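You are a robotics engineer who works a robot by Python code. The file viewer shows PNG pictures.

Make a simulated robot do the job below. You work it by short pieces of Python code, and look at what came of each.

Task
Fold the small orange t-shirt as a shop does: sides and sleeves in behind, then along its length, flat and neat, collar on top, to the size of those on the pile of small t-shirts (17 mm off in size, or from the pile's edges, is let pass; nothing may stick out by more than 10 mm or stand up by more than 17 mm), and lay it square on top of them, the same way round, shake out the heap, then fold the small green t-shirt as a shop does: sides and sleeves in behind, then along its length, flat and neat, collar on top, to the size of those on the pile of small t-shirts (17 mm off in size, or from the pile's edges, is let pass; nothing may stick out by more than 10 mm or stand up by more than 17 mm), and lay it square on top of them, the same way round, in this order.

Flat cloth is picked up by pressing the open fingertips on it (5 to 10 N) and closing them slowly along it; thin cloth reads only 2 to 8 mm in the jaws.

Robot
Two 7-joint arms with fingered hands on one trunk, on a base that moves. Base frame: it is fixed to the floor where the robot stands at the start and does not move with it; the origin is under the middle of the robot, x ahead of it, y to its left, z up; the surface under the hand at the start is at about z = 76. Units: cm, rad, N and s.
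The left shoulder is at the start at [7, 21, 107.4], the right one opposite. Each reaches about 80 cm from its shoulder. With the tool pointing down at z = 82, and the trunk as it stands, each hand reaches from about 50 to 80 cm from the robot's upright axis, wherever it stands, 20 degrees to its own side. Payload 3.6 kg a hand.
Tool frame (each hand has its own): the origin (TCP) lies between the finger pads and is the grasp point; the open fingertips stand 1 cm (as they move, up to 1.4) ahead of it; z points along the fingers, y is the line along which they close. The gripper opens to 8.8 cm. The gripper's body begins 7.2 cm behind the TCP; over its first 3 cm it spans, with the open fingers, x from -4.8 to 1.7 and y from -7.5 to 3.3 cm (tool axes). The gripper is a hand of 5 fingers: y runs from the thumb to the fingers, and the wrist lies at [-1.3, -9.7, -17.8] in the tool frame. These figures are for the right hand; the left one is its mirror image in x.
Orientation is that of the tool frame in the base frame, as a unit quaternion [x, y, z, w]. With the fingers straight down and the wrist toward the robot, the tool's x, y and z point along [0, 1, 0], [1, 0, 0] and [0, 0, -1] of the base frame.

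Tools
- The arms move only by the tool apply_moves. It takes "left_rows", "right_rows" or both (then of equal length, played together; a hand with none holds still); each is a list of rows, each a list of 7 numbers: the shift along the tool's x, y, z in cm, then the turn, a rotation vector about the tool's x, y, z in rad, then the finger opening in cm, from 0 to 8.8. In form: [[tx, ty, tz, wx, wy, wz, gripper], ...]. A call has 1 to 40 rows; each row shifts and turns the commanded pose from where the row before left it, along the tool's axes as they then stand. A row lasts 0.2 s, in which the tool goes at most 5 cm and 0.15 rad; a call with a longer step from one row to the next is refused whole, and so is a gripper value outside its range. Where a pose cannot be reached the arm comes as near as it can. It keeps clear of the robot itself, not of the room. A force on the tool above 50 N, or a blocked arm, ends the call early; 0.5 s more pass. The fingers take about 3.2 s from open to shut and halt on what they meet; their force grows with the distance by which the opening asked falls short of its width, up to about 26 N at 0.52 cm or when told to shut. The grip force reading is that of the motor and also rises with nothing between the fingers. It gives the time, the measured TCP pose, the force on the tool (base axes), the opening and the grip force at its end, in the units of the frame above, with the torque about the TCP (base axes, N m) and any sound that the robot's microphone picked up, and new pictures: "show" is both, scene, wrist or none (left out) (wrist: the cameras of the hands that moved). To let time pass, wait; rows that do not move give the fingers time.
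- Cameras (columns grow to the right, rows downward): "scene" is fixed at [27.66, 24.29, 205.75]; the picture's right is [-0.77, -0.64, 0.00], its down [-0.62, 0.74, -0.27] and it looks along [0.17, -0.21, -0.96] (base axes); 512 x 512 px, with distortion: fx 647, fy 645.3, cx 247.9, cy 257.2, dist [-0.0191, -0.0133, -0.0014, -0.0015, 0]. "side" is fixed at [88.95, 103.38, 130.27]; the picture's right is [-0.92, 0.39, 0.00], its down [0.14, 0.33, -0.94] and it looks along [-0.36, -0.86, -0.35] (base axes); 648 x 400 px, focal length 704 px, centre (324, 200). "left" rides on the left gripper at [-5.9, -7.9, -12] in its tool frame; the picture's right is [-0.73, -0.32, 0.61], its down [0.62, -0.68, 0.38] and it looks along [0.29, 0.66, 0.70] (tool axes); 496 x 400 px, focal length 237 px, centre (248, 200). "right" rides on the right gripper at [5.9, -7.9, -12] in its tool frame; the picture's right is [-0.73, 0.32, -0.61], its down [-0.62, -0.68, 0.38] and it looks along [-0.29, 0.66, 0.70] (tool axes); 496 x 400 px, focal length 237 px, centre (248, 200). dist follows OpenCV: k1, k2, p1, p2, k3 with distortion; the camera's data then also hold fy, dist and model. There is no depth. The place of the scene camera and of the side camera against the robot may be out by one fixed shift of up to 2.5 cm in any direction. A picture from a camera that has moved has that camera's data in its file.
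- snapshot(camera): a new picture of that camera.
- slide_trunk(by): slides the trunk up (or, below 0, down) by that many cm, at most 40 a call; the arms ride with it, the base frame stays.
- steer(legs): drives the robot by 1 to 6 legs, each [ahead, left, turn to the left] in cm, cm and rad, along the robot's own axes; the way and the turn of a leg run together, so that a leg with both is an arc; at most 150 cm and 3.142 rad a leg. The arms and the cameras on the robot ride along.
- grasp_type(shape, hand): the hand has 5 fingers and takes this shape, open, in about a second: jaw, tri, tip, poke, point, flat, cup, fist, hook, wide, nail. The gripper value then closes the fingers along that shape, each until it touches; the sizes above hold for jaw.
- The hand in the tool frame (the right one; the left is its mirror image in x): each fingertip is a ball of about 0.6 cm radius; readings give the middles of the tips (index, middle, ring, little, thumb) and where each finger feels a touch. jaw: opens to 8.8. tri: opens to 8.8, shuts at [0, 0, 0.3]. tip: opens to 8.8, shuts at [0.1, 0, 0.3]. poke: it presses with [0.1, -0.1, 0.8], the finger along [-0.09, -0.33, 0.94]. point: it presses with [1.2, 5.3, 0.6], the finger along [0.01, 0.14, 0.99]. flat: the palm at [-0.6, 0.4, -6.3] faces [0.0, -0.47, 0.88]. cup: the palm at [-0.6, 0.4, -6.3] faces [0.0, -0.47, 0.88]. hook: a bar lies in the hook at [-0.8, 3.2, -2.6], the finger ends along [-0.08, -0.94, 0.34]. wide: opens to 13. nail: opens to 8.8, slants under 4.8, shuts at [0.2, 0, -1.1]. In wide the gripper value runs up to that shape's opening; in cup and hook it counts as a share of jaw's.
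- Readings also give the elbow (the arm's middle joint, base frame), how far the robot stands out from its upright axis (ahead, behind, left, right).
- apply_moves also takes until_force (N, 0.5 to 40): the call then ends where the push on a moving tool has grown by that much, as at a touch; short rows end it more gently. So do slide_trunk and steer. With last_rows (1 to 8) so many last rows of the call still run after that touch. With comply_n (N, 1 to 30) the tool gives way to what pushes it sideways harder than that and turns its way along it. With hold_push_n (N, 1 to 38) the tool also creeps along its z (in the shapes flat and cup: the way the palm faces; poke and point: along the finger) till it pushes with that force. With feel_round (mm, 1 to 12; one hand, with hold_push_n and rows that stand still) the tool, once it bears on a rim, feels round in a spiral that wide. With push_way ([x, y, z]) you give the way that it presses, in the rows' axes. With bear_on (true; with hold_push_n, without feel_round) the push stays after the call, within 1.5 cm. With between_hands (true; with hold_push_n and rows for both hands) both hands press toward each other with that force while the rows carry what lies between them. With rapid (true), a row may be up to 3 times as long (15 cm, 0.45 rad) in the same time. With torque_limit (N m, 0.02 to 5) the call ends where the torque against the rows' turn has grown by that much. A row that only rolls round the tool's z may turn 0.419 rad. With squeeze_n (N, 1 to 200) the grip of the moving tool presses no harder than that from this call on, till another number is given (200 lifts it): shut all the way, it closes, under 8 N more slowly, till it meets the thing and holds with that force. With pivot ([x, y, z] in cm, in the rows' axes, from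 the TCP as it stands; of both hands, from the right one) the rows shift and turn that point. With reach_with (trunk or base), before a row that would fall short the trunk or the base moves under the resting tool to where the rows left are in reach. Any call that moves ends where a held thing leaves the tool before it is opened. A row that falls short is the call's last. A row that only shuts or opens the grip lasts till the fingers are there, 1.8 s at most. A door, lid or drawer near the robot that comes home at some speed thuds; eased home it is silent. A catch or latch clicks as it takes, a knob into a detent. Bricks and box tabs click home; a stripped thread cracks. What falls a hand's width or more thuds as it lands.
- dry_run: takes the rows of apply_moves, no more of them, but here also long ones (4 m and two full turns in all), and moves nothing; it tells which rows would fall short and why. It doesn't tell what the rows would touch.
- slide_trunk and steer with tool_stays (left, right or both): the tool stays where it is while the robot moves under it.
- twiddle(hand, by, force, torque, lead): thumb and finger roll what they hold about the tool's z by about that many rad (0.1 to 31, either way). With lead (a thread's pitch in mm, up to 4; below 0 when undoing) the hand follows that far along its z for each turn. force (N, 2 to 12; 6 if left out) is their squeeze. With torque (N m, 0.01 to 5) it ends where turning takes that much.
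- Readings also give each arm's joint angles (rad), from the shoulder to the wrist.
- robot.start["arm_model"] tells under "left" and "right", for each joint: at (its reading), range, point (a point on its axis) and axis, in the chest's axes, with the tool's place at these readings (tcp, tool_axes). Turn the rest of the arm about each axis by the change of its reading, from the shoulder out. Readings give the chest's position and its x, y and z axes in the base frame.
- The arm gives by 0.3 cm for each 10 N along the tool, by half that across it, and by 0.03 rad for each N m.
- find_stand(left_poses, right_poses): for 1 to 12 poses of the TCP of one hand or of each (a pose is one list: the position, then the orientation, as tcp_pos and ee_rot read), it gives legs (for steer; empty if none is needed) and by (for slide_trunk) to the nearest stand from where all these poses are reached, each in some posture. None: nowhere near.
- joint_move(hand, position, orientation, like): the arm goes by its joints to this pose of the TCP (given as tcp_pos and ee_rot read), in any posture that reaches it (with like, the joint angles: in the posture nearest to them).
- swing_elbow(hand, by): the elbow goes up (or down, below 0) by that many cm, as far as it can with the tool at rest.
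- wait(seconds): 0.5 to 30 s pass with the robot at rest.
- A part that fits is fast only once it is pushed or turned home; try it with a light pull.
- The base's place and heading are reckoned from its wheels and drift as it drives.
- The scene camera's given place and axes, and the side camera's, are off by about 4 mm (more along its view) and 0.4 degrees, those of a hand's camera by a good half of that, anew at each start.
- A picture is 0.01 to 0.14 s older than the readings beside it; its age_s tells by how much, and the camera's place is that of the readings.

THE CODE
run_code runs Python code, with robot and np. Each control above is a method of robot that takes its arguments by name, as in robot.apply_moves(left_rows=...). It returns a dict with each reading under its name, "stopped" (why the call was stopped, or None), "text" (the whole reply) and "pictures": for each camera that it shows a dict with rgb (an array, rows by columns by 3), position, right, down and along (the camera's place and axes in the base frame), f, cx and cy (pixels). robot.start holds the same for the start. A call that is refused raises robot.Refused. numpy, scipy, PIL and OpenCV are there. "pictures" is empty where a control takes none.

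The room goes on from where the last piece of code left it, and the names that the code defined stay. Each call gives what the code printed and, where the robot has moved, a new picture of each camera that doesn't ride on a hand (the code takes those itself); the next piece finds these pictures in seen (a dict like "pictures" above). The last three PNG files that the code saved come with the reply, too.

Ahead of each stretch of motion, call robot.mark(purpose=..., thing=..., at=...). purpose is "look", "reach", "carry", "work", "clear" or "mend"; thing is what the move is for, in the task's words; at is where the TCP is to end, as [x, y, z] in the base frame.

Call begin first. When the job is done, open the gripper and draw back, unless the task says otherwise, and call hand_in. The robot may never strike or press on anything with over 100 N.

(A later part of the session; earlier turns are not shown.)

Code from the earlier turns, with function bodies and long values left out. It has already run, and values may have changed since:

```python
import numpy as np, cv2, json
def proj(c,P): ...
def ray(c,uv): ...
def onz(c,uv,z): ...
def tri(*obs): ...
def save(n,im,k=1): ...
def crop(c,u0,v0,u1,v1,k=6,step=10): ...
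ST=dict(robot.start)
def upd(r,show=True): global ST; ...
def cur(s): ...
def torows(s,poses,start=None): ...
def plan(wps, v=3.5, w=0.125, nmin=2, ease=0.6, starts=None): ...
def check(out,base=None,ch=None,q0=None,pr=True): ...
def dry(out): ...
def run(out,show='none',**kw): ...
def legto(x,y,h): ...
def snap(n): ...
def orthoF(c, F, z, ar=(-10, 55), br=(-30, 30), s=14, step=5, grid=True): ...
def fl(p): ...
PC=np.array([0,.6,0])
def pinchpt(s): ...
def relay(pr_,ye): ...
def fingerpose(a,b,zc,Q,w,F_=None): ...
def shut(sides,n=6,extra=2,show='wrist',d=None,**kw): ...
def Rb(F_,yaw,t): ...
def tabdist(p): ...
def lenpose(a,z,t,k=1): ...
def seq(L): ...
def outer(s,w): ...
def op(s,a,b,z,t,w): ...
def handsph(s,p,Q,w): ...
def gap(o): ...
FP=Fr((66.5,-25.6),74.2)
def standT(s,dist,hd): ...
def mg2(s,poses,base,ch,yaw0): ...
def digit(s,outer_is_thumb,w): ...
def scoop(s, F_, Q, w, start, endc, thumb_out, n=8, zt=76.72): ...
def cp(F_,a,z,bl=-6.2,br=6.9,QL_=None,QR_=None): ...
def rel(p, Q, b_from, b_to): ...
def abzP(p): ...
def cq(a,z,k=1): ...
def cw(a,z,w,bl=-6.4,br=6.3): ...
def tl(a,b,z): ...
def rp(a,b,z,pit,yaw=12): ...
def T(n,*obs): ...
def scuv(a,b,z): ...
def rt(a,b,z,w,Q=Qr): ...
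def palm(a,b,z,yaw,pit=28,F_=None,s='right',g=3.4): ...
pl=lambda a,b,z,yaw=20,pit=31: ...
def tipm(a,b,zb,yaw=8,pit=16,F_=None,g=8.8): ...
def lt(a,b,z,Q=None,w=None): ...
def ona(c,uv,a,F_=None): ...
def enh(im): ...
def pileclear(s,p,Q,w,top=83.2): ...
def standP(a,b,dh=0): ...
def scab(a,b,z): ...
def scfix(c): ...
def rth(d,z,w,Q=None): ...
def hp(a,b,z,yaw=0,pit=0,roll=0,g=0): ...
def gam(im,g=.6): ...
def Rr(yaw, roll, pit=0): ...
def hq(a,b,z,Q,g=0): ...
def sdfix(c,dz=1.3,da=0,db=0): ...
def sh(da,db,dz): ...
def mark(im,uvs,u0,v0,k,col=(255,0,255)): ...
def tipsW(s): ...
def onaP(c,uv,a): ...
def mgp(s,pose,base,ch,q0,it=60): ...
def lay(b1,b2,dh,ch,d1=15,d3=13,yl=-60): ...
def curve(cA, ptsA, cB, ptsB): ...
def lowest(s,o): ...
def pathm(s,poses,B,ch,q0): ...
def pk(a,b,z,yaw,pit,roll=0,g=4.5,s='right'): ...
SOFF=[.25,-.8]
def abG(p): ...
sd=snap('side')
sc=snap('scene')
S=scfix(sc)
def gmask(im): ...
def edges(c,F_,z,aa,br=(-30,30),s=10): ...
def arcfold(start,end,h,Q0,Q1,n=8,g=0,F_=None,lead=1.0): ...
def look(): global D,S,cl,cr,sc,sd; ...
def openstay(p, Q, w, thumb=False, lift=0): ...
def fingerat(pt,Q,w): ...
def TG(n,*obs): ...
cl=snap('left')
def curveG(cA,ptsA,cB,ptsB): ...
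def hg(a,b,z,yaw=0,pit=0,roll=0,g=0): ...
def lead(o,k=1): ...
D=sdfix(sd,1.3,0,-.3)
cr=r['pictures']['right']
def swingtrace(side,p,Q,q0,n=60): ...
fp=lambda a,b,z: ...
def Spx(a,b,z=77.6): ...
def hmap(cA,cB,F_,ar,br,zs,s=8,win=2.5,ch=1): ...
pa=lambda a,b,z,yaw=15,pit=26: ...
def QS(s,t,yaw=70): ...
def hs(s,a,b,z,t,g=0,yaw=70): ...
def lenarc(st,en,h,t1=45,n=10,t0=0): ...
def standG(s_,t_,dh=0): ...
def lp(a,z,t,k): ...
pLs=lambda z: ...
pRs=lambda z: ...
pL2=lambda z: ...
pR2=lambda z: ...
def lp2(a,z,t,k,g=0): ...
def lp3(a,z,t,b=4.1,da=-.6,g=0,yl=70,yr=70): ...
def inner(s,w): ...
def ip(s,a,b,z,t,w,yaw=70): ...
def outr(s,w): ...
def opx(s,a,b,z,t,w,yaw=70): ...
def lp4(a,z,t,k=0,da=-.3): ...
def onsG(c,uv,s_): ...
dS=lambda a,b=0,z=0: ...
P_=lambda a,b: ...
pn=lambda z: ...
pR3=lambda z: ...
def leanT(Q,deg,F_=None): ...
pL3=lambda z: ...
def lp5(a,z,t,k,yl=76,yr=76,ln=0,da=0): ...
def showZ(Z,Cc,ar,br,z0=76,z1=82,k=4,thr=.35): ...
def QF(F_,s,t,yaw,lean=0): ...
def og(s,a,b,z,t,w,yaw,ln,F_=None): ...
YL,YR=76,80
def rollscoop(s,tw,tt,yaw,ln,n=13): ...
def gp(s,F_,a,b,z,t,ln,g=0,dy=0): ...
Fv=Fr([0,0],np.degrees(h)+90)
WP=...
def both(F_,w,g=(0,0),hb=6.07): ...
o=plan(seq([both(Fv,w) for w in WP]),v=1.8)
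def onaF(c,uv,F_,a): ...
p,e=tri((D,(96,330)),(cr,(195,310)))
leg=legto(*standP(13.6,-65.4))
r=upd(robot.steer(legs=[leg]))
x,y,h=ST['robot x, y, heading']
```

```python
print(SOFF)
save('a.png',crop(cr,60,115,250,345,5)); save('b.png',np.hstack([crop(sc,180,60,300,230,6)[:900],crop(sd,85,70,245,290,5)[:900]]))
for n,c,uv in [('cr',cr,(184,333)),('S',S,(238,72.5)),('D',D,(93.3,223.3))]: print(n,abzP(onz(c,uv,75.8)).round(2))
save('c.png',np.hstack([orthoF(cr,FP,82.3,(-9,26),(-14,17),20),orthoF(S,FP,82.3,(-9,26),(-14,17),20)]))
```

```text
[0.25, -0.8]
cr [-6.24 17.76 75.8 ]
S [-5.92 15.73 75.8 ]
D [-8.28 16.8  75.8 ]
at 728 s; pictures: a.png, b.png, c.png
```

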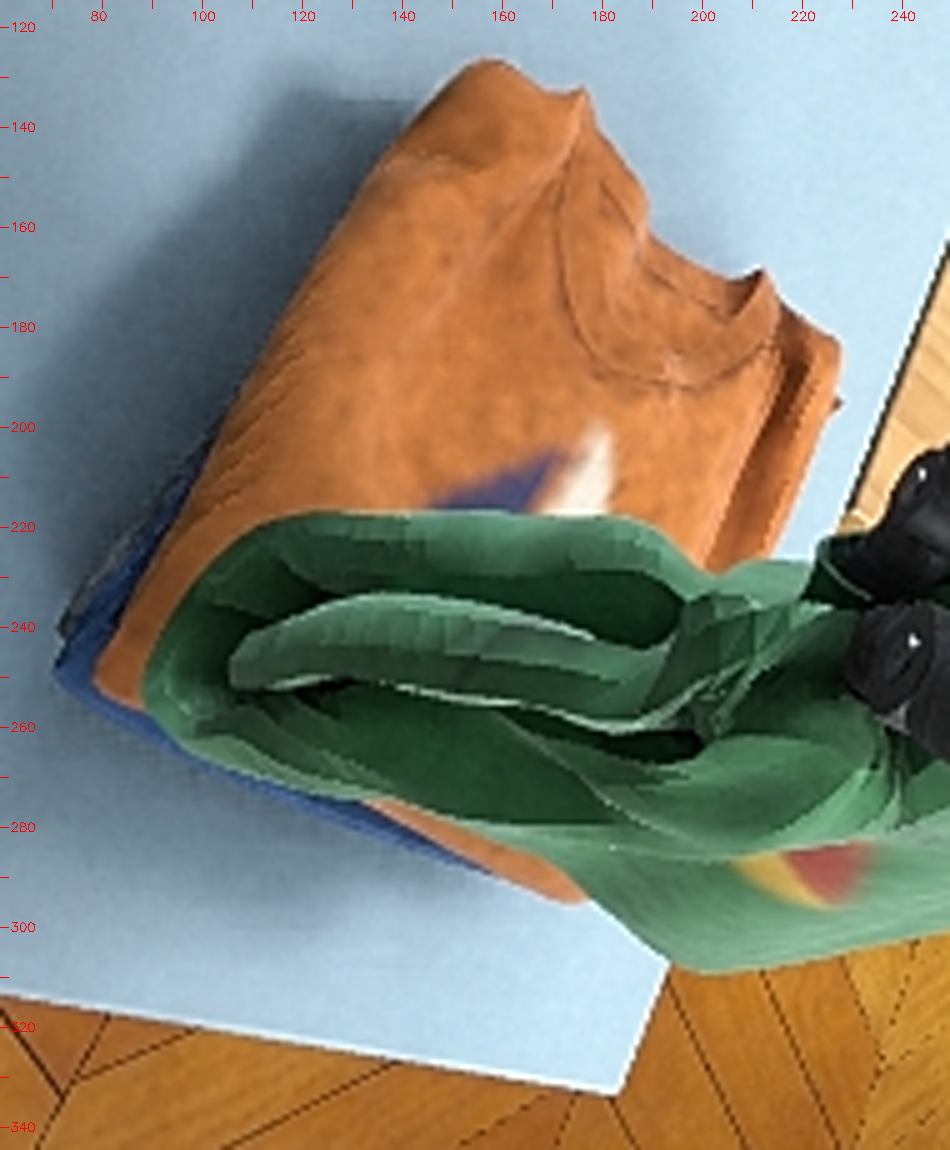

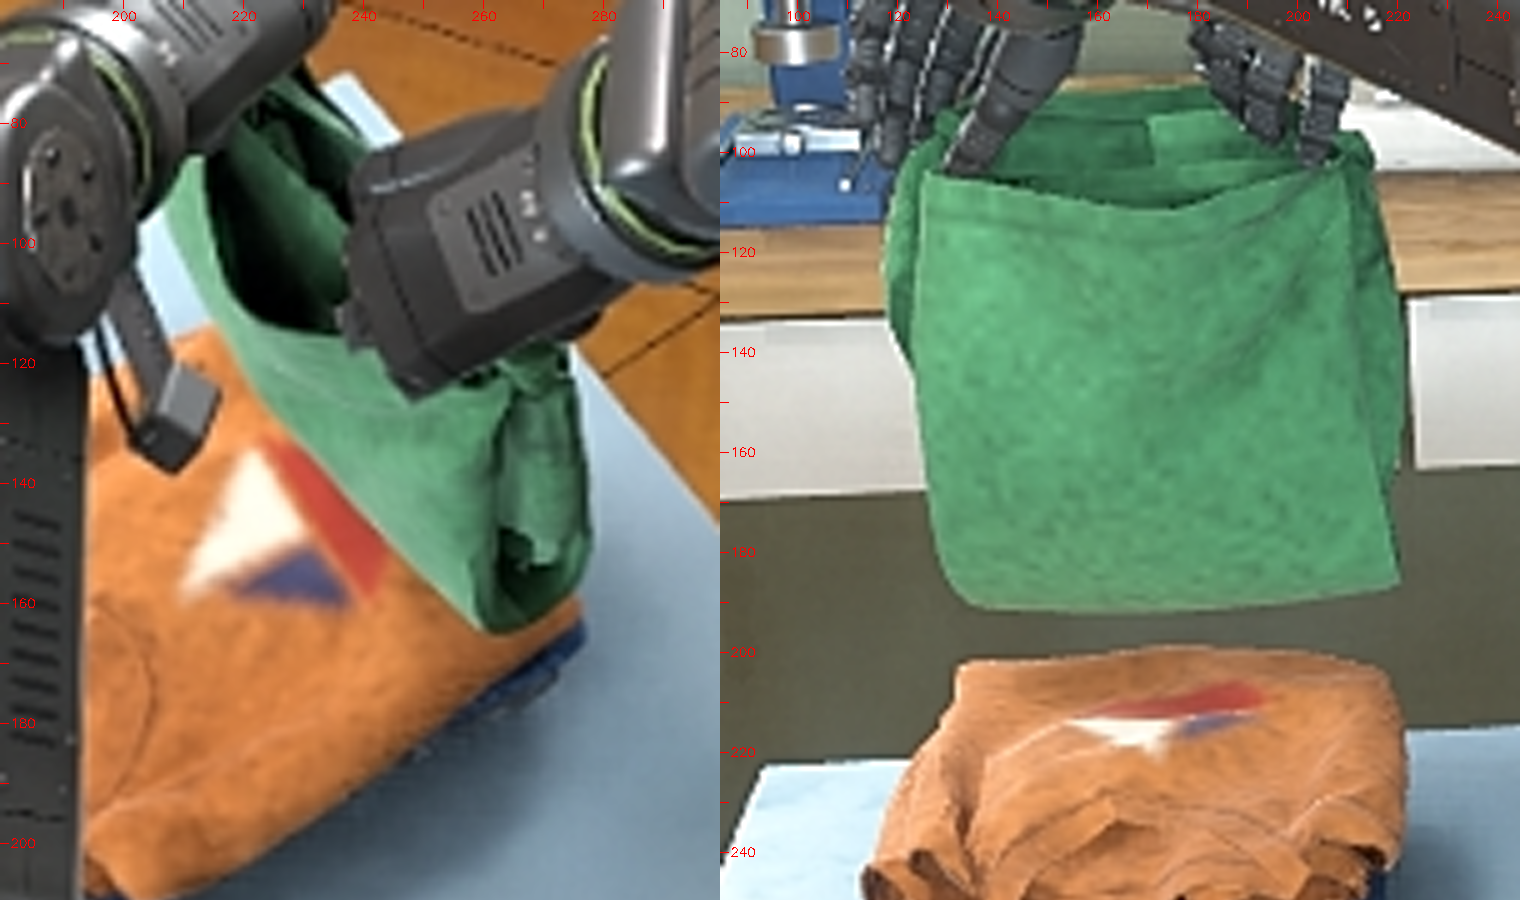

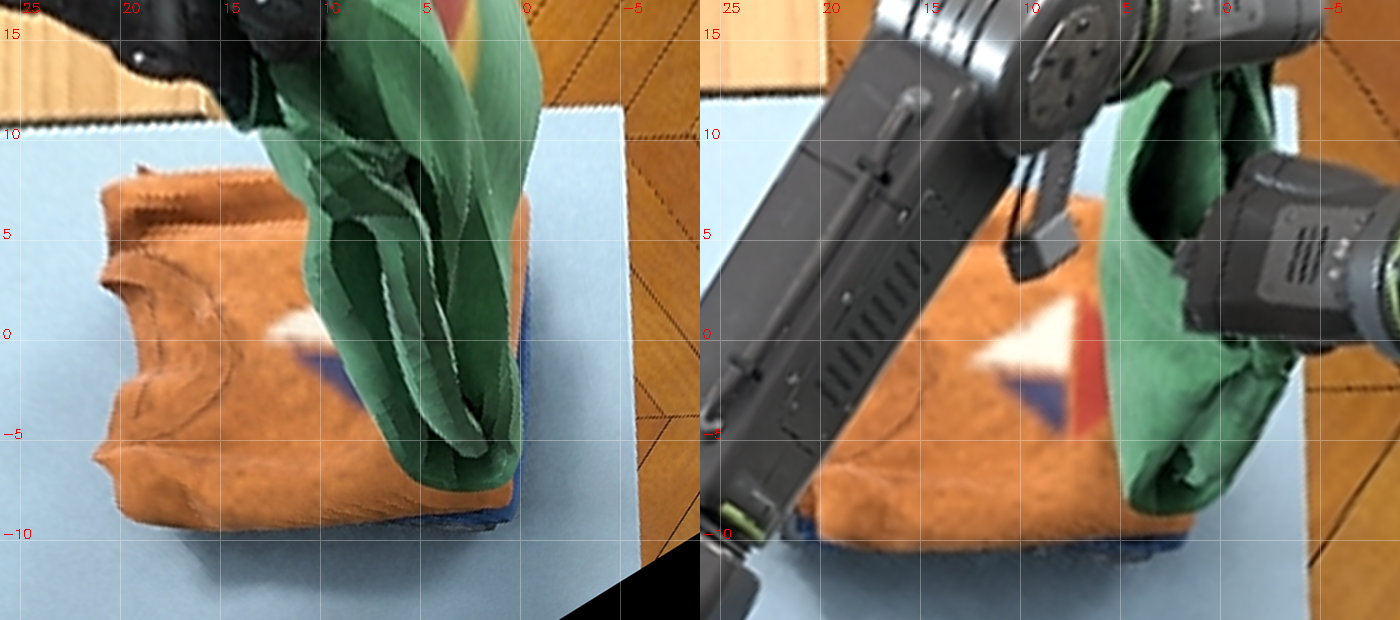

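```python
print('cr far edge',[fl(abzP(onz(cr,uv,75.8)).round(2)) for uv in [(193,307),(184,333.3),(229,222),(249,163)]])
print('cr right edge',[fl(abzP(onz(cr,uv,75.8)).round(2)) for uv in [(60,313),(120,322.7),(2,304.5)]])
save('a.png',crop(cl,350,250,496,400,6))
print('cl far edge',[fl(abzP(onz(cl,uv,75.8)).round(2)) for uv in [(376,298),(422,398)]])
print('S far edge',[fl(abzP(onz(S,uv,75.8)).round(2)) for uv in [(238,72.5),(144,128),(1,219)]])
print('S right edge',[fl(abzP(onz(S,uv,75.8)).round(2)) for uv in [(394,266),(300,150)]])
im=crop(sd,100,60,240,130,8)
for s in ('left','right'):
    for x in tipsW(s):
        u,v=proj(D,x); cv2.circle(im,(int((u-100+.5)*8),int((v-60+.5)*8)),5,(255,0,0),1)
save('b.png',im)
im=crop(sc,170,30,345,170,6)
for s in ('left','right'):
    p,Q=cur(s); cam=p+Q@np.array([5.9*(1 if s=='right' else -1),-7.9,-12])
    for x in list(tipsW(s))+[cam]:
        u,v=proj(S,x); cv2.circle(im,(int((u-170+.5)*6),int((v-30+.5)*6)),5,(255,0,0),1)
save('c.png',im)
```

```text
cr far edge [[-1.53, 17.33, 75.8], [-6.29, 17.79, 75.8], [17.54, 17.52, 75.8], [33.78, 16.09, 75.8]]
cr right edge [[-7.18, -3.89, 75.8], [-6.81, 4.57, 75.8], [-7.52, -9.88, 75.8]]
cl far edge [[1.05, 17.41, 75.8], [12.64, 16.64, 75.8]]
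S far edge [[-5.92, 15.73, 75.8], [19.07, 15.97, 75.8], [55.45, 15.06, 75.8]]
S right edge [[-7.05, -40.36, 75.8], [-6.29, -7.86, 75.8]]
at 728 s; pictures: a.png, b.png, c.png
```

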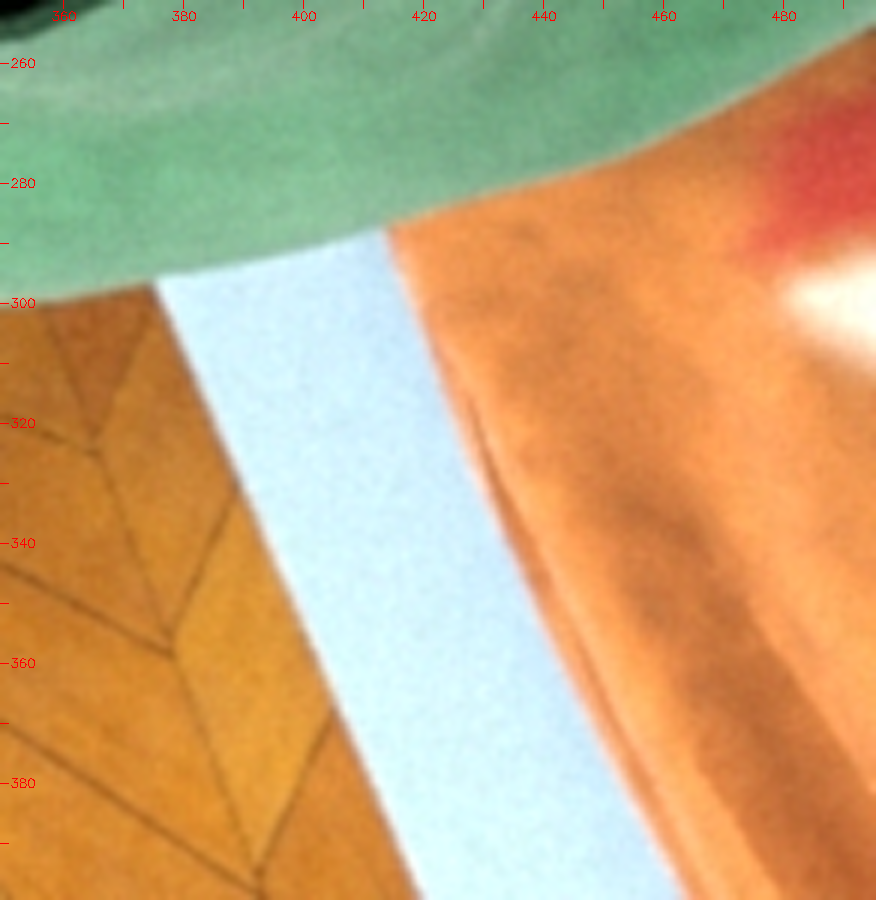

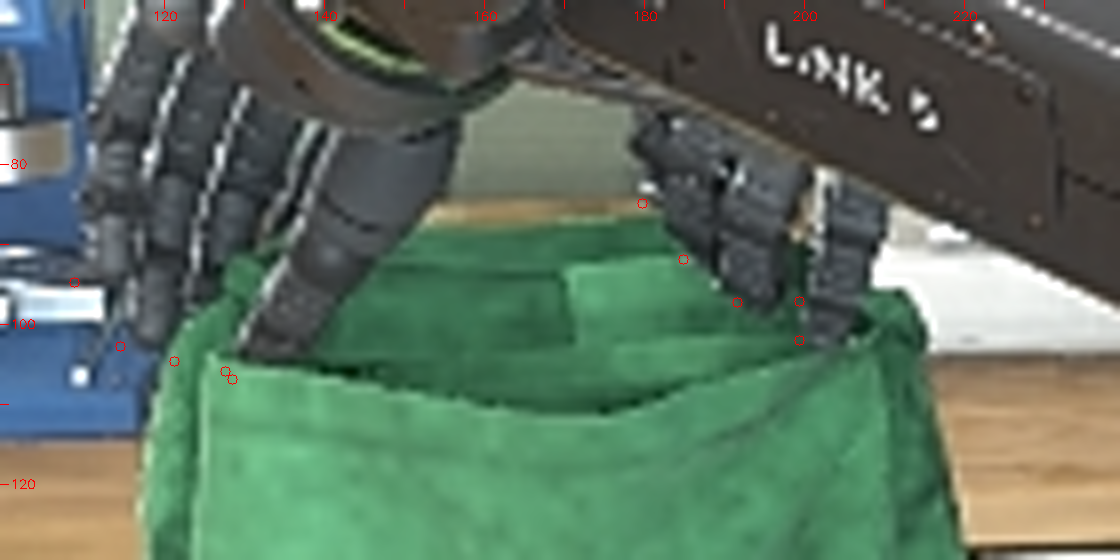

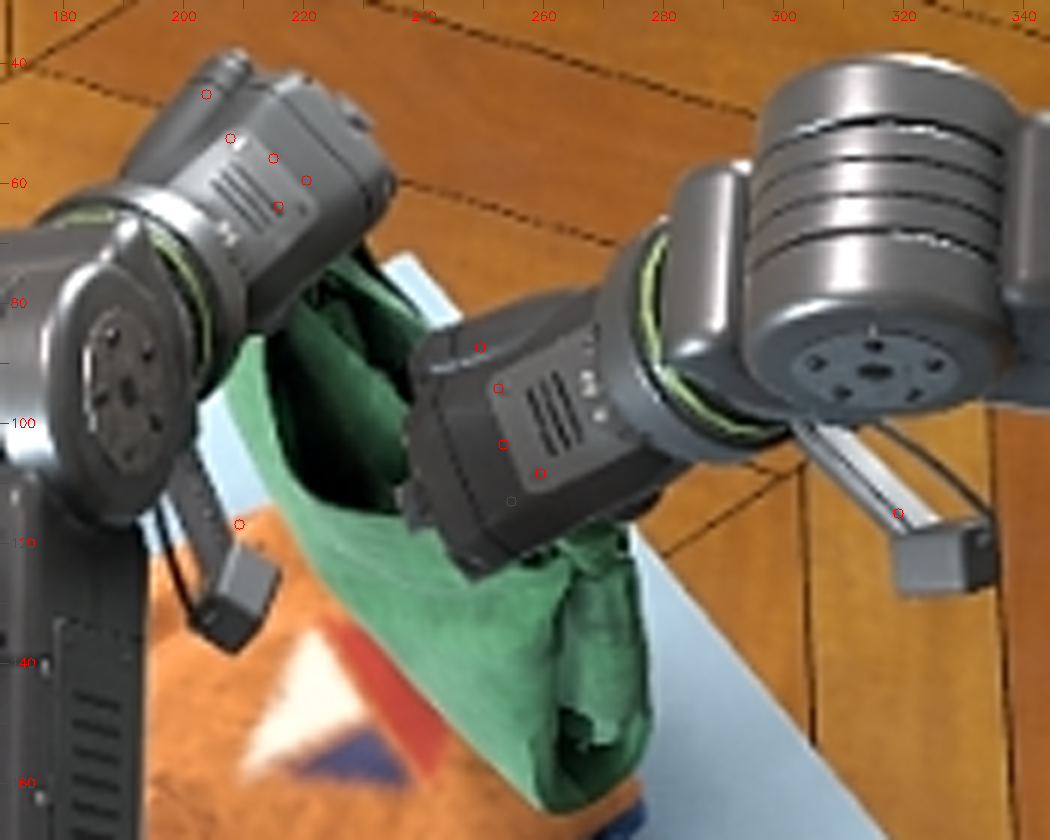

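```python
SOFF[:]=[-.1,.5]
def look():
    global sc,sd,cl,cr,S,D
    sc=snap('scene'); sd=snap('side'); cl=snap('left'); cr=snap('right'); S=scfix(sc); D=sdfix(sd,1.1,0,.3)
look()
for n,uv,a in [('dark far',(108.5,277),20.5),('dark near',(213,275),19.5),('blue far',(112,264),20.5),('blue near',(217,255),18.5),('orange far',(113,247),19.5),('orange near',(222,232),15),('or fold far',(131.5,203),1),('or fold near',(219,205),1),('green far',(130,186),2),('green near',(220.5,186),2),('g bulge far',(118,122),4),('g bulge near',(221,140),4)]:
    print(n,onaF(D,uv,FP,a).round(1))
WD=[(3.7,-.4,101.6,-.1,-1.2,17,22,26,20),(7.3,-.35,99.6,-.55,-1.1,20,25,26,20),(11.3,-.3,96.8,-.9,-.9,23,28,25,19)]
WD2=[(14.7,-.3,92.8,-1.2,-.6,25,31,24,18),(17,-.3,88.6,-1.35,-.3,27,33,23,17),(18.1,-.3,85.6,-1.4,0,27,33,22,16)]
o=plan(seq([both(FP,w,hb=6.03) for w in WD+WD2]),v=1.6); print(gap(o).round(1)); check(o); r=dry(o)
print(np.round([np.linalg.norm((l[0]+l[1]@PC)-(r_[0]+r_[1]@PC)) for l,r_ in zip(o['left'],o['right'])],2))
print([round(pileclear(s,*o[s][-1]),2) for s in o])
```

```text
dark far [20.5  9.7 77.4]
dark near [19.5 -7.6 76.1]
blue far [20.5  8.8 79.7]
blue near [18.5 -8.5 79.4]
orange far [19.5  8.6 82.4]
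orange near [15.  -9.4 82.2]
or fold far [ 1.   7.8 83.2]
or fold near [ 1.  -8.7 82. ]
green far [ 2.   7.6 86.9]
green near [ 2.  -9.2 86.2]
g bulge far [ 4.   8.2 99.8]
g bulge near [ 4.  -9.8 95.9]
[3.  3.  3.1 3.1 3.1 3.1 3.1 3.2 3.2 3.2 3.1 3.  2.9 2.9 2.9 2.8 2.7 2.7]
left 18 min margin 0.36 at 17 end q [ 1.21  0.21 -0.82  0.62  1.94 -1.06 -1.56]
right 18 min margin 0.29 at 0 end q [ 1.82  0.02 -1.95  1.22  1.6  -1.11 -0.2 ]
every row is in reach
left fingertips at the last pose, as now bent (base frame): [[76.4, -11.7, 85.7], [77.5, -11.5, 85.8], [78.8, -11.1, 86.1], [79.8, -10.7, 87.4], [76.5, -10.5, 85.4]]
right fingertips at the last pose, as now bent (base frame): [[65.0, -6.0, 84.8], [66.2, -6.8, 85.6], [67.2, -7.6, 86.6], [68.1, -7.4, 87.8], [64.7, -6.7, 85.8]]
[12.15 12.14 12.12 12.12 12.12 12.12 12.13 12.13 12.13 12.13 12.13 12.13 12.14 12.14 12.14 12.14 12.14 12.14]
[np.float64(0.94), np.float64(1.16)]
at 728 s; pictures: scene, side
```

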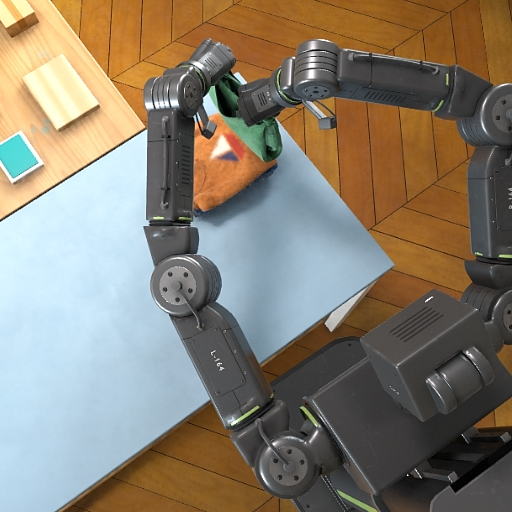

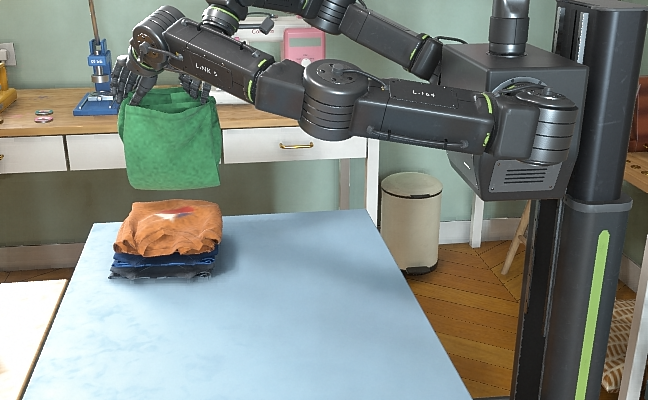

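```python
WD=[(3.7,.1,101.6,-.1,-1.2,17,22,27,21),(7.3,.15,99.6,-.55,-1.1,20,25,26,20),(11.3,.15,96.8,-.9,-.9,23,28,25,19)]
o=plan(seq([both(FP,w,hb=6.03) for w in WD]),v=1.3); r=dry(o)
if 'short' not in r['text'][:80] and gap(o).min()>1.2:
    robot.mark(purpose='carry',thing='small green t-shirt (onto the pile)',at=fl(both(FP,WD2[-1])['right'][0]))
    run(o); look()
    save('a.png',crop(sc,150,60,330,240,5)); save('b.png',cr['rgb'],2); save('c.png',crop(sd,85,100,265,290,5))
```

```text
every row is in reach
left fingertips at the last pose, as now bent (base frame): [[75.1, -17.9, 95.9], [76.2, -17.7, 96.1], [77.5, -17.2, 96.5], [78.4, -16.9, 97.9], [75.2, -16.7, 95.7]]
right fingertips at the last pose, as now bent (base frame): [[63.6, -12.7, 96.0], [64.8, -13.5, 96.9], [65.7, -14.3, 97.9], [66.5, -14.1, 99.1], [63.3, -13.4, 97.0]]
t=730.8 stopped=None base=[7.81, 5.1, -0.277] chest=[8.31, 4.97, 104.7]
  left [75.38, -16.6, 95.6] F [0.6, -0.8, 2.2] w 0.65 gf 25.6 q [ 1.42  0.2  -1.03  0.78  1.91 -0.94 -1.25]
  right [63.63, -13.43, 97.05] F [0.2, -1.2, -2.0] w 0.29 gf 26.0 q [ 1.99  0.29 -1.81  1.42  1.66 -1.18 -0.31]
at 731 s; pictures: scene, side, a.png, b.png, c.png
```

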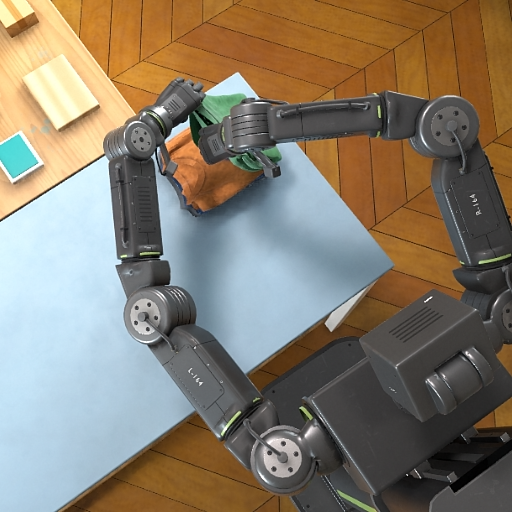

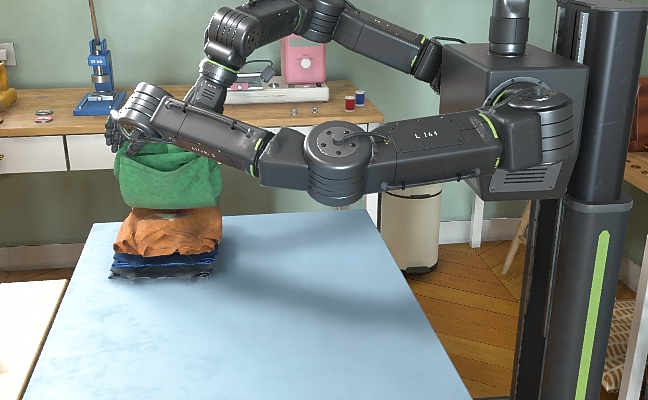

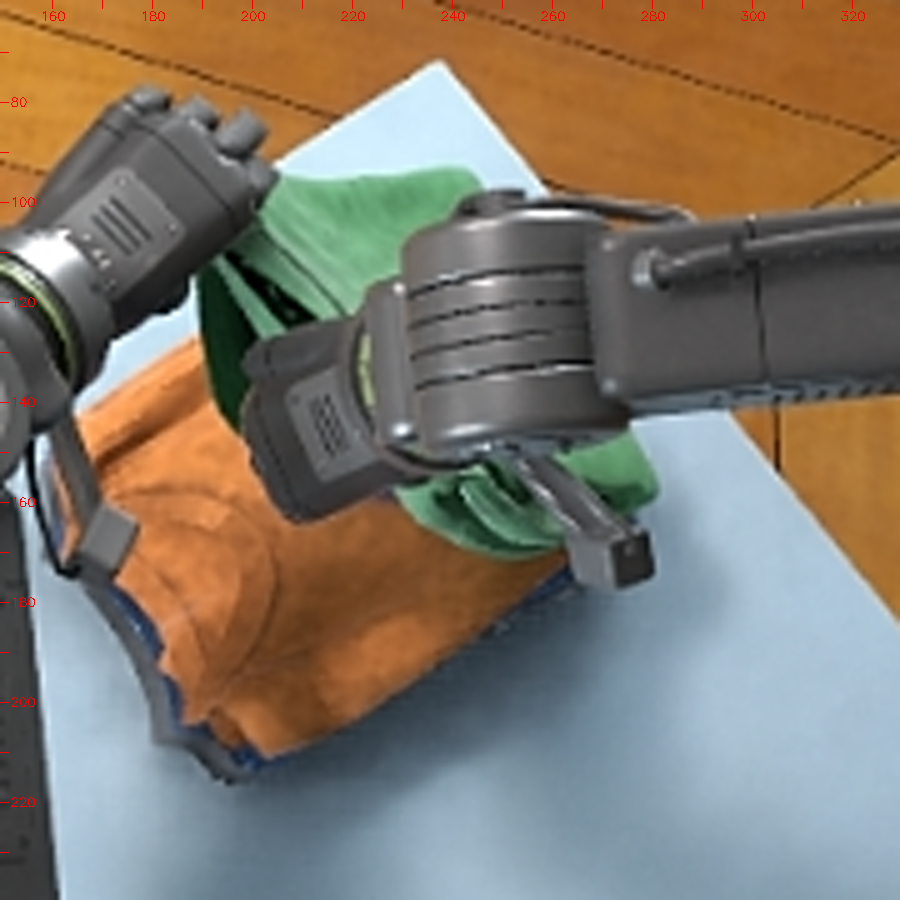

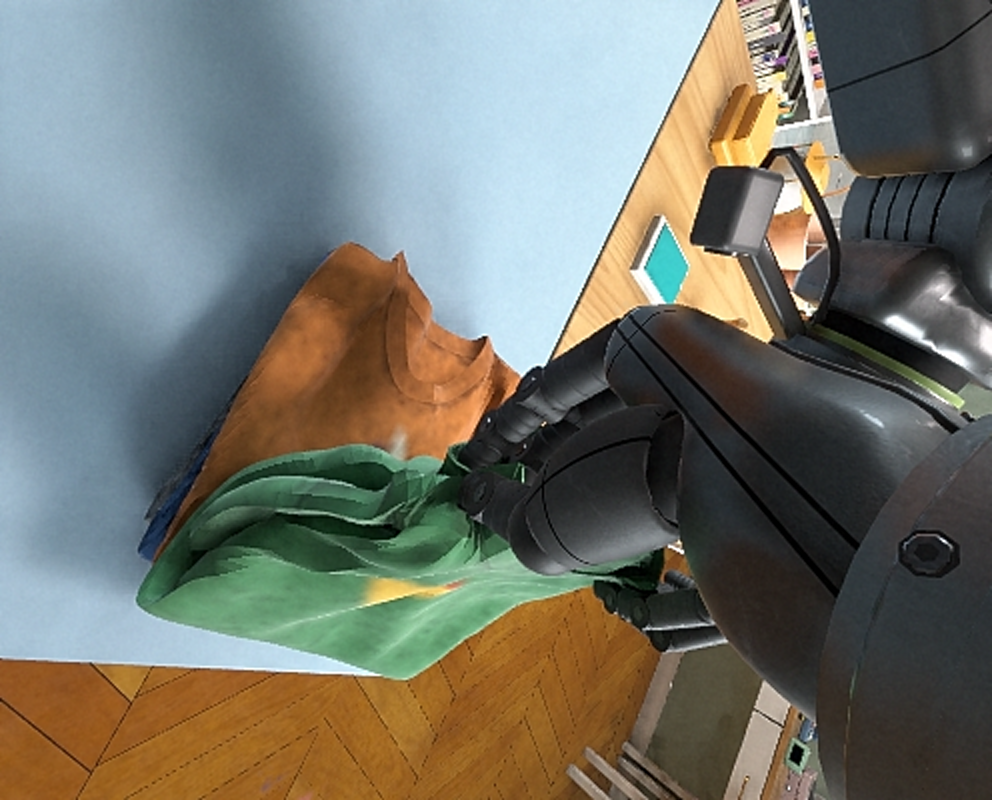

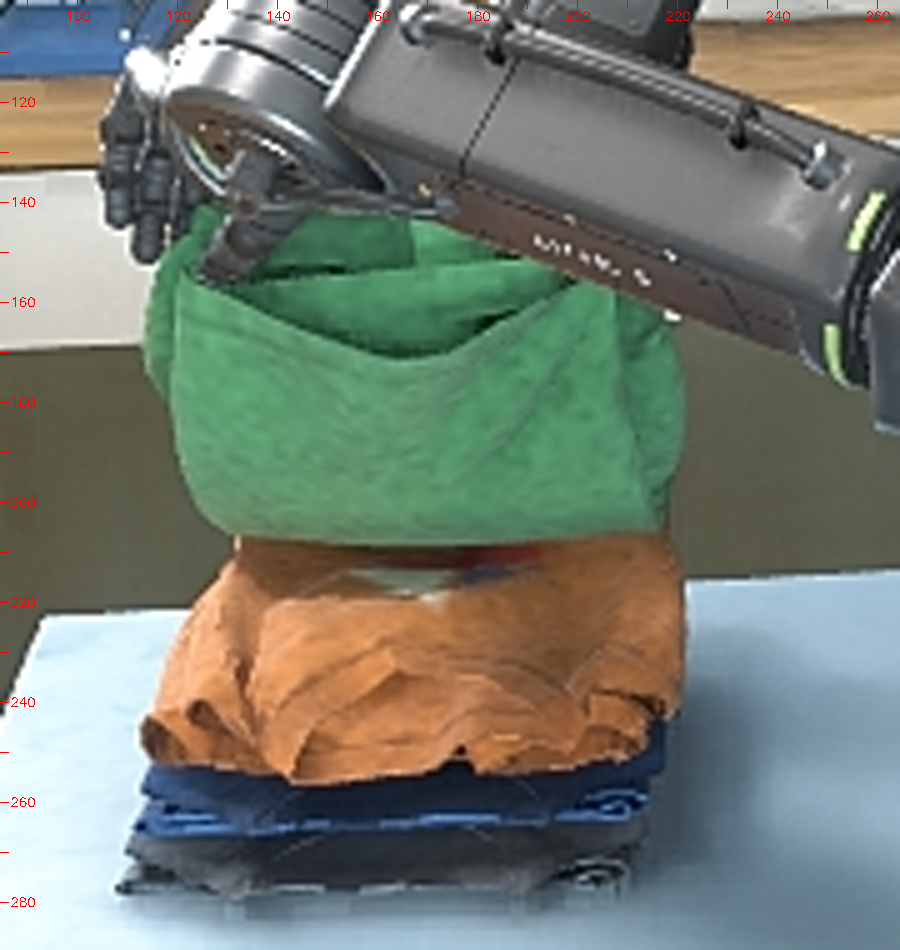

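```python
T('near fold corner',(S,(281,158)),(cr,(68.5,300)))
T('far fold corner',(S,(243,94)),(cr,(203,340)))
T('near neck or',(S,(186.5,204)),(cr,(201,126)))
T('far neck or',(S,(162.5,171)),(cr,(245,168)))
T('blue near corner',(S,(276.5,167)),(cr,(69.5,275)))
save('a.png',np.hstack([orthoF(cr,FP,83.5,(-9,26),(-14,17),20),orthoF(S,FP,83.5,(-9,26),(-14,17),20)]))
```

```text
near fold corner [ 1.18 -9.52 86.64] [0.02 0.02]
far fold corner [-0.67  6.54 86.84] [0.09 0.09]
near neck or [21.55 -5.53 81.99] [0.18 0.18]
far neck or [21.63  3.66 81.66] [0.04 0.04]
blue near corner [  3.12 -10.63  86.9 ] [0.04 0.04]
at 731 s; pictures: a.png
```

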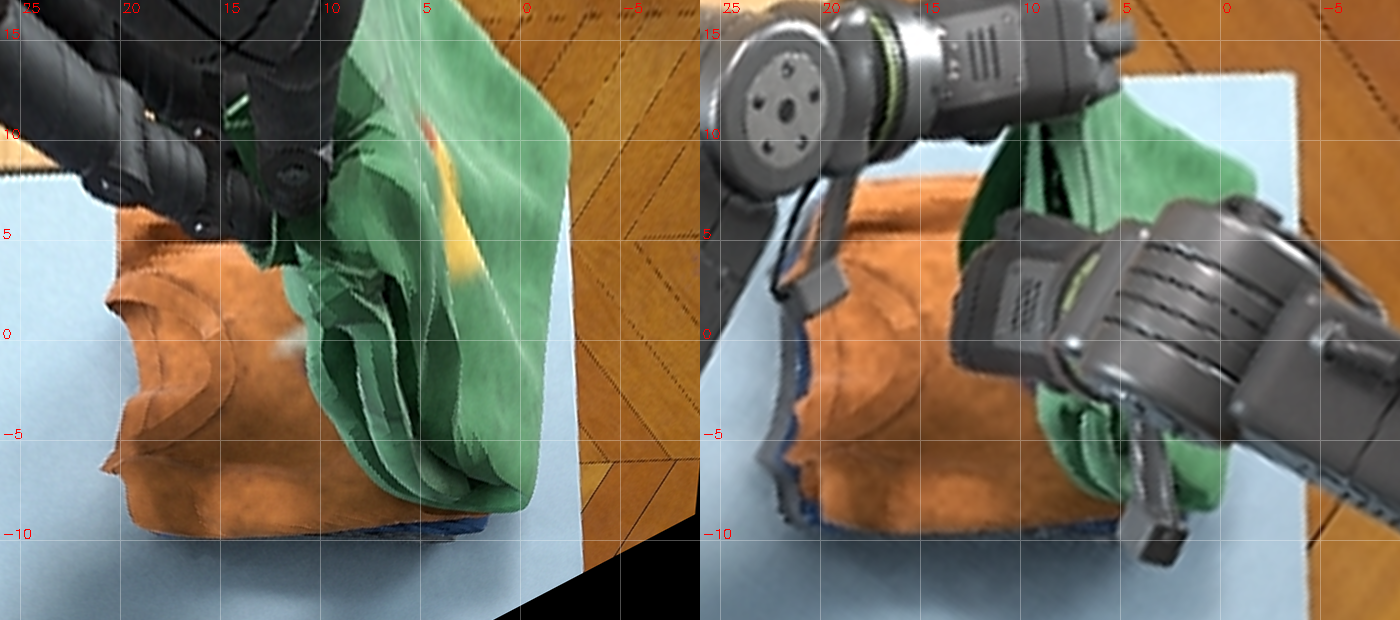

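```python
WD2=[(14.7,.1,92.8,-1.0,-.6,25,31,24,18),(17.0,.1,88.8,-1.1,-.3,27,33,23,17),(17.9,.1,86.3,-1.1,-.1,27,33,22,16)]
o=plan(seq([both(FP,w,hb=6.03) for w in WD2]),v=1.3); r=dry(o)
if 'short' not in r['text'][:80] and gap(o).min()>1.2:
    run(o); look()
    save('a.png',np.hstack([orthoF(cr,FP,84.5,(-9,26),(-14,17),20),orthoF(S,FP,84.5,(-9,26),(-14,17),20)])); save('b.png',np.hstack([cl['rgb'],cr['rgb']]),2); save('c.png',crop(sd,85,120,265,290,5))
```

```text
every row is in reach
left fingertips at the last pose, as now bent (base frame): [[76.8, -12.0, 86.3], [77.9, -11.8, 86.4], [79.2, -11.3, 86.7], [80.2, -10.9, 88.0], [76.9, -10.7, 86.0]]
right fingertips at the last pose, as now bent (base frame): [[65.3, -6.5, 85.5], [66.5, -7.3, 86.3], [67.5, -8.1, 87.3], [68.4, -7.8, 88.4], [65.0, -7.2, 86.5]]
t=733.9 stopped=None base=[7.81, 5.1, -0.277] chest=[8.32, 5.02, 104.63]
  left [77.12, -10.65, 85.88] F [0.4, -0.6, 2.9] w 0.65 gf 26.0 q [ 1.24  0.25 -0.93  0.64  2.05 -1.03 -1.57]
  right [65.37, -7.19, 86.51] F [0.2, -1.1, -1.3] w 0.29 gf 26.4 q [ 1.82  0.02 -1.91  1.21  1.58 -1.14 -0.21]
at 737 s; pictures: scene, side, a.png, b.png, c.png
```

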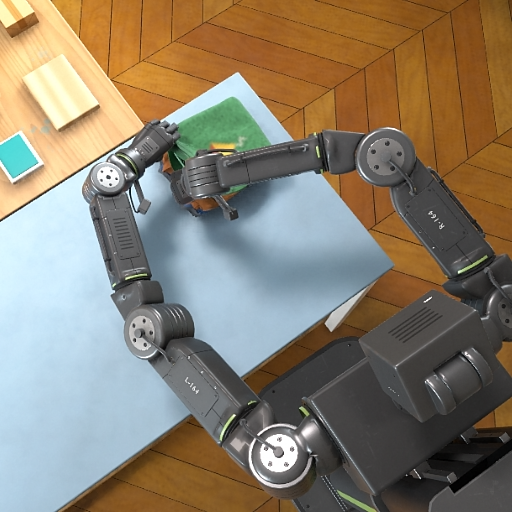

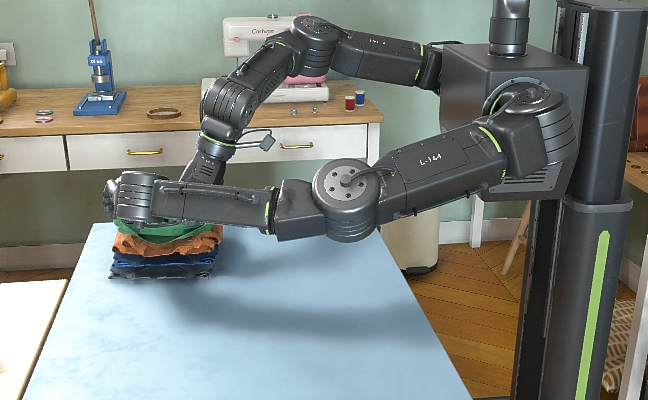

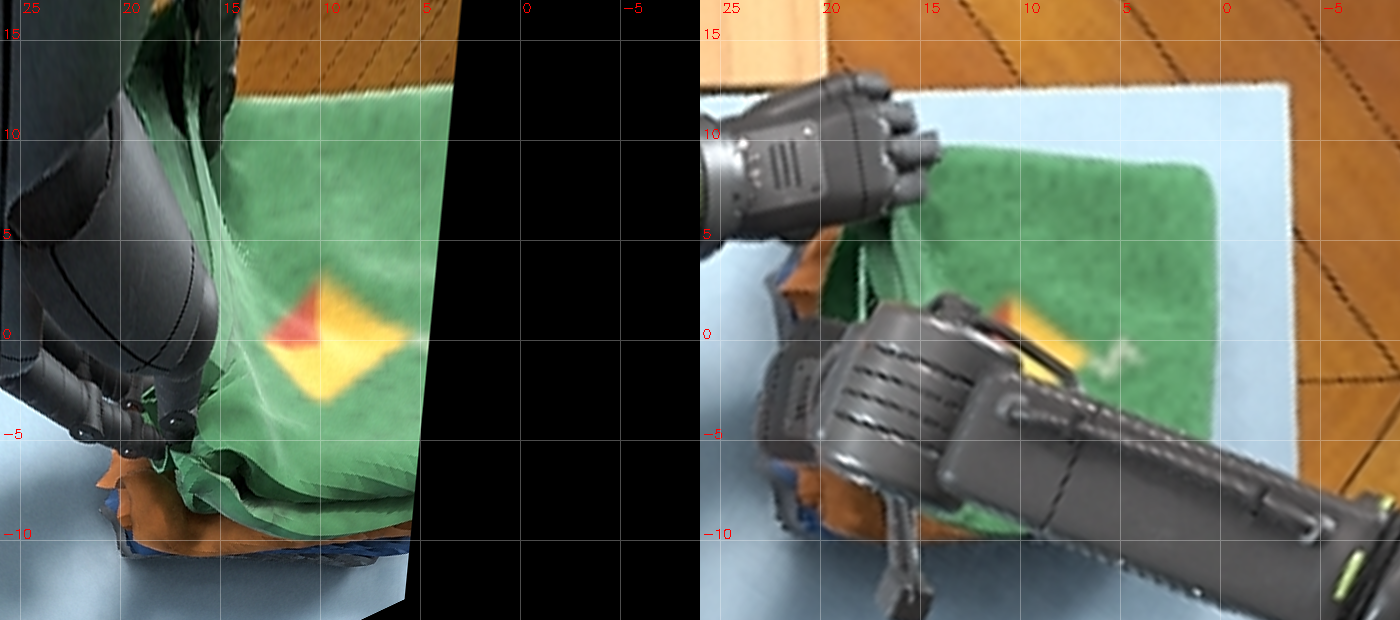

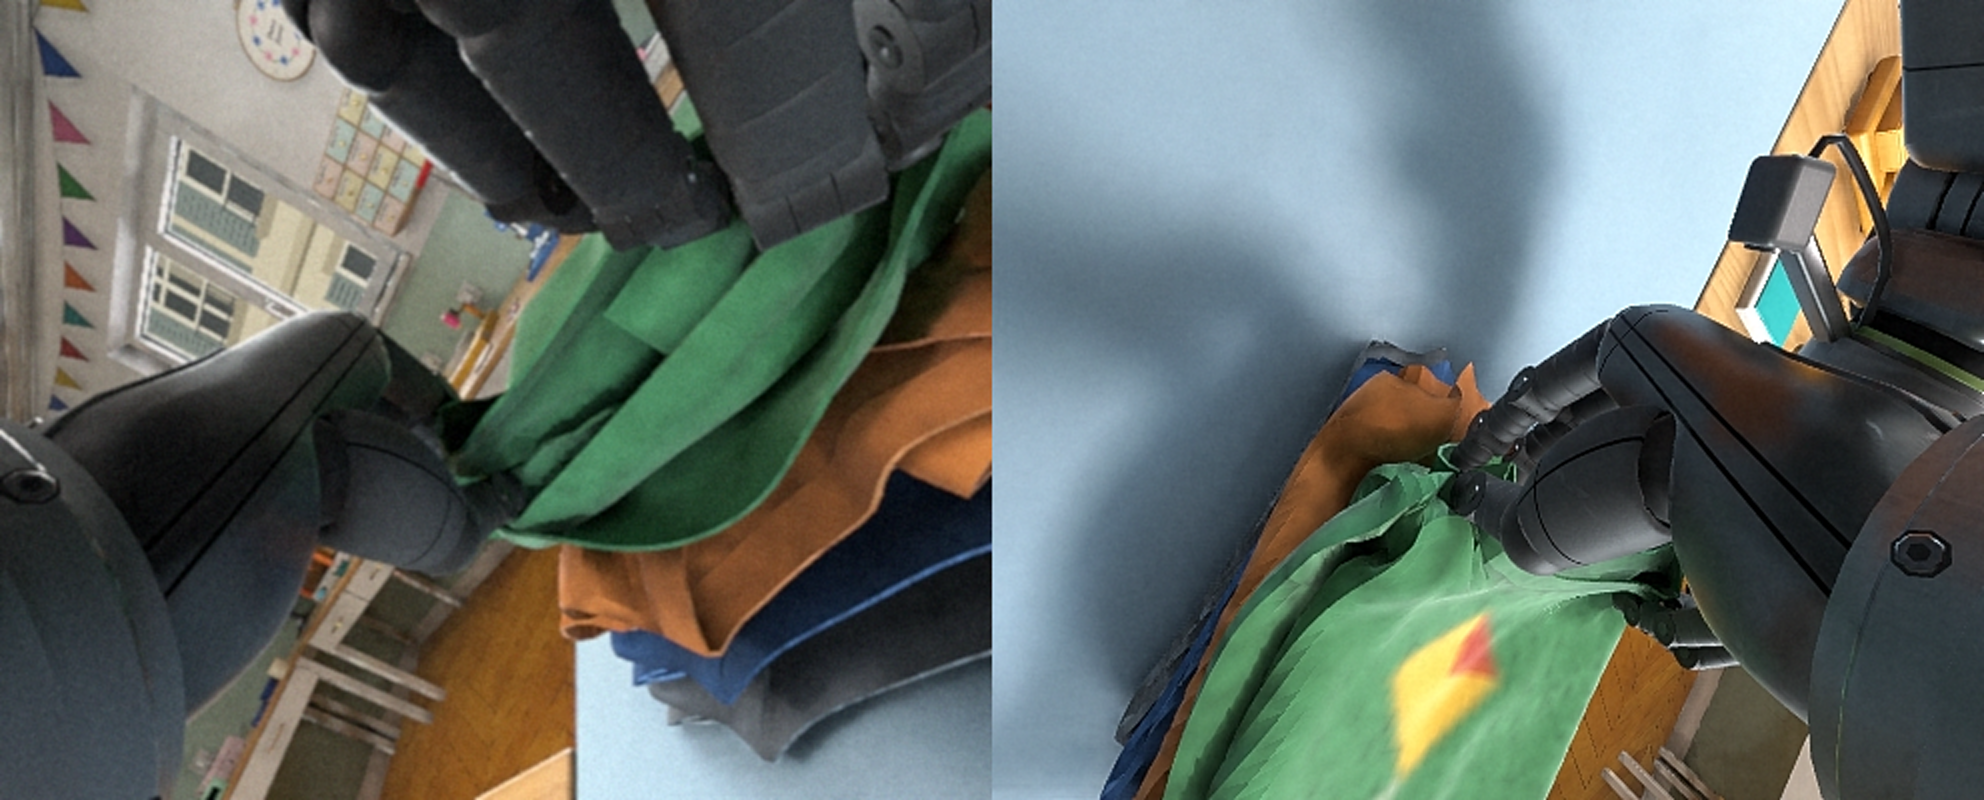

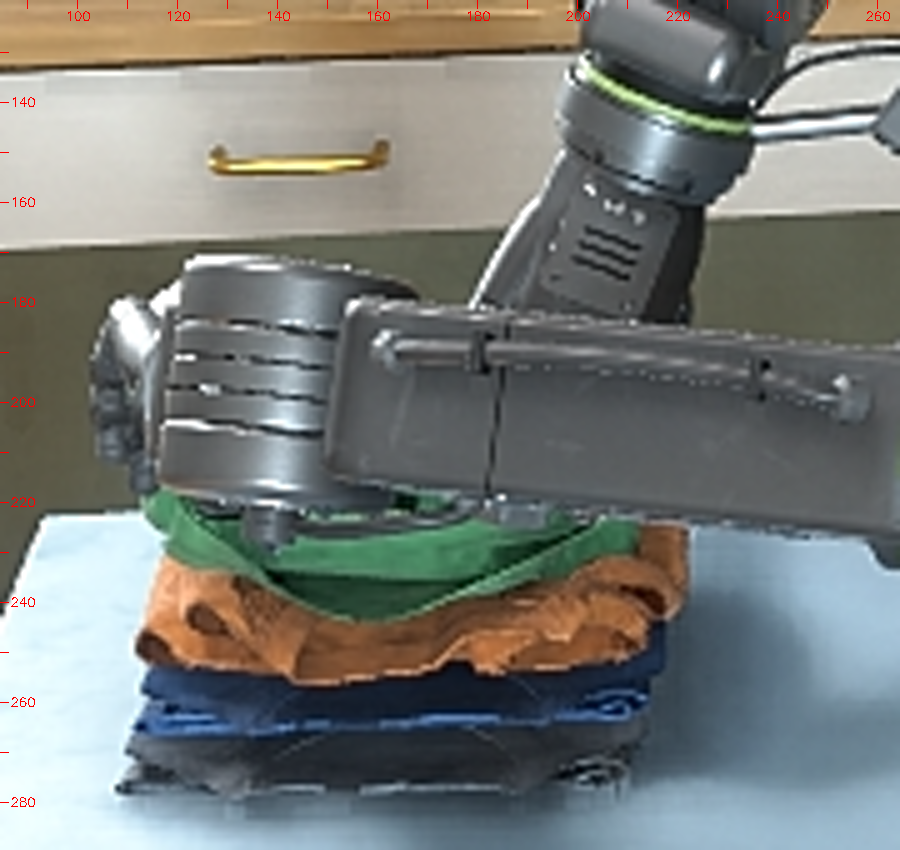

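```python
W3=both(FP,(18.0,-.25,85.55,-1.1,0,27,33,22,16),hb=6.03)
def unscoop(s,pose,t0,t1,yaw,ln0,ln1,w1,n,up=.35):
    p,Q,_=pose; I0=p+Q@(outr(s,.6)+[0,.3,0]); O0=p+Q@(inner(s,.6)+[0,.3,0]); L=[]
    for i in range(1,n+1):
        u=i/n; g=1.3+(w1-1.3)*(i-1)/(n-1); D_=g+1.2; dz=(I0[2]-O0[2])+up*min(1,u*2.5)
        t=min(t0,np.degrees(np.arcsin(min(1,dz/D_)))/np.cos(np.radians(ln0))); t=max(t,t1)
        Qn=QF(FP,s,t,yaw,ln0+(ln1-ln0)*u); pI=I0+[0,0,up*min(1,u*2.5)]
        L.append((pI-Qn@outr(s,g),Qn,g))
    return L
o1=plan({s:[W3[s]] for s in W3},v=.6)
U={'left':unscoop('left',W3['left'],27,10,YL,22,20,5.4,10),'right':unscoop('right',W3['right'],33,10,YR,16,12,5.0,10)}
o={s:o1[s]+[(W3[s][0],W3[s][1],1.0)]+U[s]+U[s][-1:] for s in U}
for s in o: print(s,[fl(np.r_[abzP(p+Q@outr(s,max(g,.6))),abzP(p+Q@inner(s,max(g,.6)))].round(1)) for p,Q,g in o[s][2::2]])
print(gap(o).round(1)); check(o); r=dry(o)
for s in o: print(np.abs(np.array(torows(s,o[s]))[:,:6]).max(0).round(2))
```

```text
left [[16.5, 6.0, 85.6, 18.1, 5.9, 84.7], [16.3, 5.9, 85.5, 18.3, 5.8, 84.5], [16.2, 5.9, 85.8, 18.9, 5.6, 84.6], [16.2, 5.9, 85.9, 19.8, 5.5, 84.5], [16.2, 5.9, 85.9, 20.7, 5.3, 84.4], [16.2, 5.9, 85.9, 21.6, 5.0, 84.4], [16.2, 5.9, 85.9, 22.5, 4.8, 84.3]]
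right [[16.6, -6.6, 86.2, 18.0, -6.0, 85.3], [16.5, -6.8, 86.1, 18.2, -6.0, 85.1], [16.9, -6.6, 86.1, 19.5, -5.8, 85.1], [16.9, -6.6, 86.3, 20.3, -5.6, 85.1], [16.9, -6.6, 86.3, 21.1, -5.5, 85.1], [16.9, -6.6, 86.3, 22.0, -5.4, 85.1], [16.9, -6.6, 86.3, 22.8, -5.3, 85.1]]
[3.  3.  3.  3.  3.  2.6 2.5 2.3 2.2 2.1 1.9 1.8 1.8 1.7 1.7 1.7]
left 16 min margin 0.36 at 4 end q [ 1.29  0.34 -1.09  0.86  1.78 -0.96 -1.21]
right 16 min margin 0.29 at 0 end q [ 1.65  0.18 -1.69  1.25  1.61 -0.98 -0.36]
every row is in reach
left fingertips at the last pose, as now bent (base frame): [[76.7, -9.7, 85.4], [77.8, -9.5, 85.7], [79.0, -9.0, 86.1], [79.9, -8.9, 87.5], [76.8, -8.5, 85.5]]
right fingertips at the last pose, as now bent (base frame): [[66.0, -3.8, 85.3], [67.3, -4.7, 85.9], [68.3, -5.7, 86.5], [69.2, -5.8, 87.7], [65.8, -4.8, 85.9]]
[0.16 0.22 0.15 0.06 0.01 0.  ]
[0.18 0.56 0.25 0.15 0.03 0.  ]
at 741 s; pictures: scene, side
```

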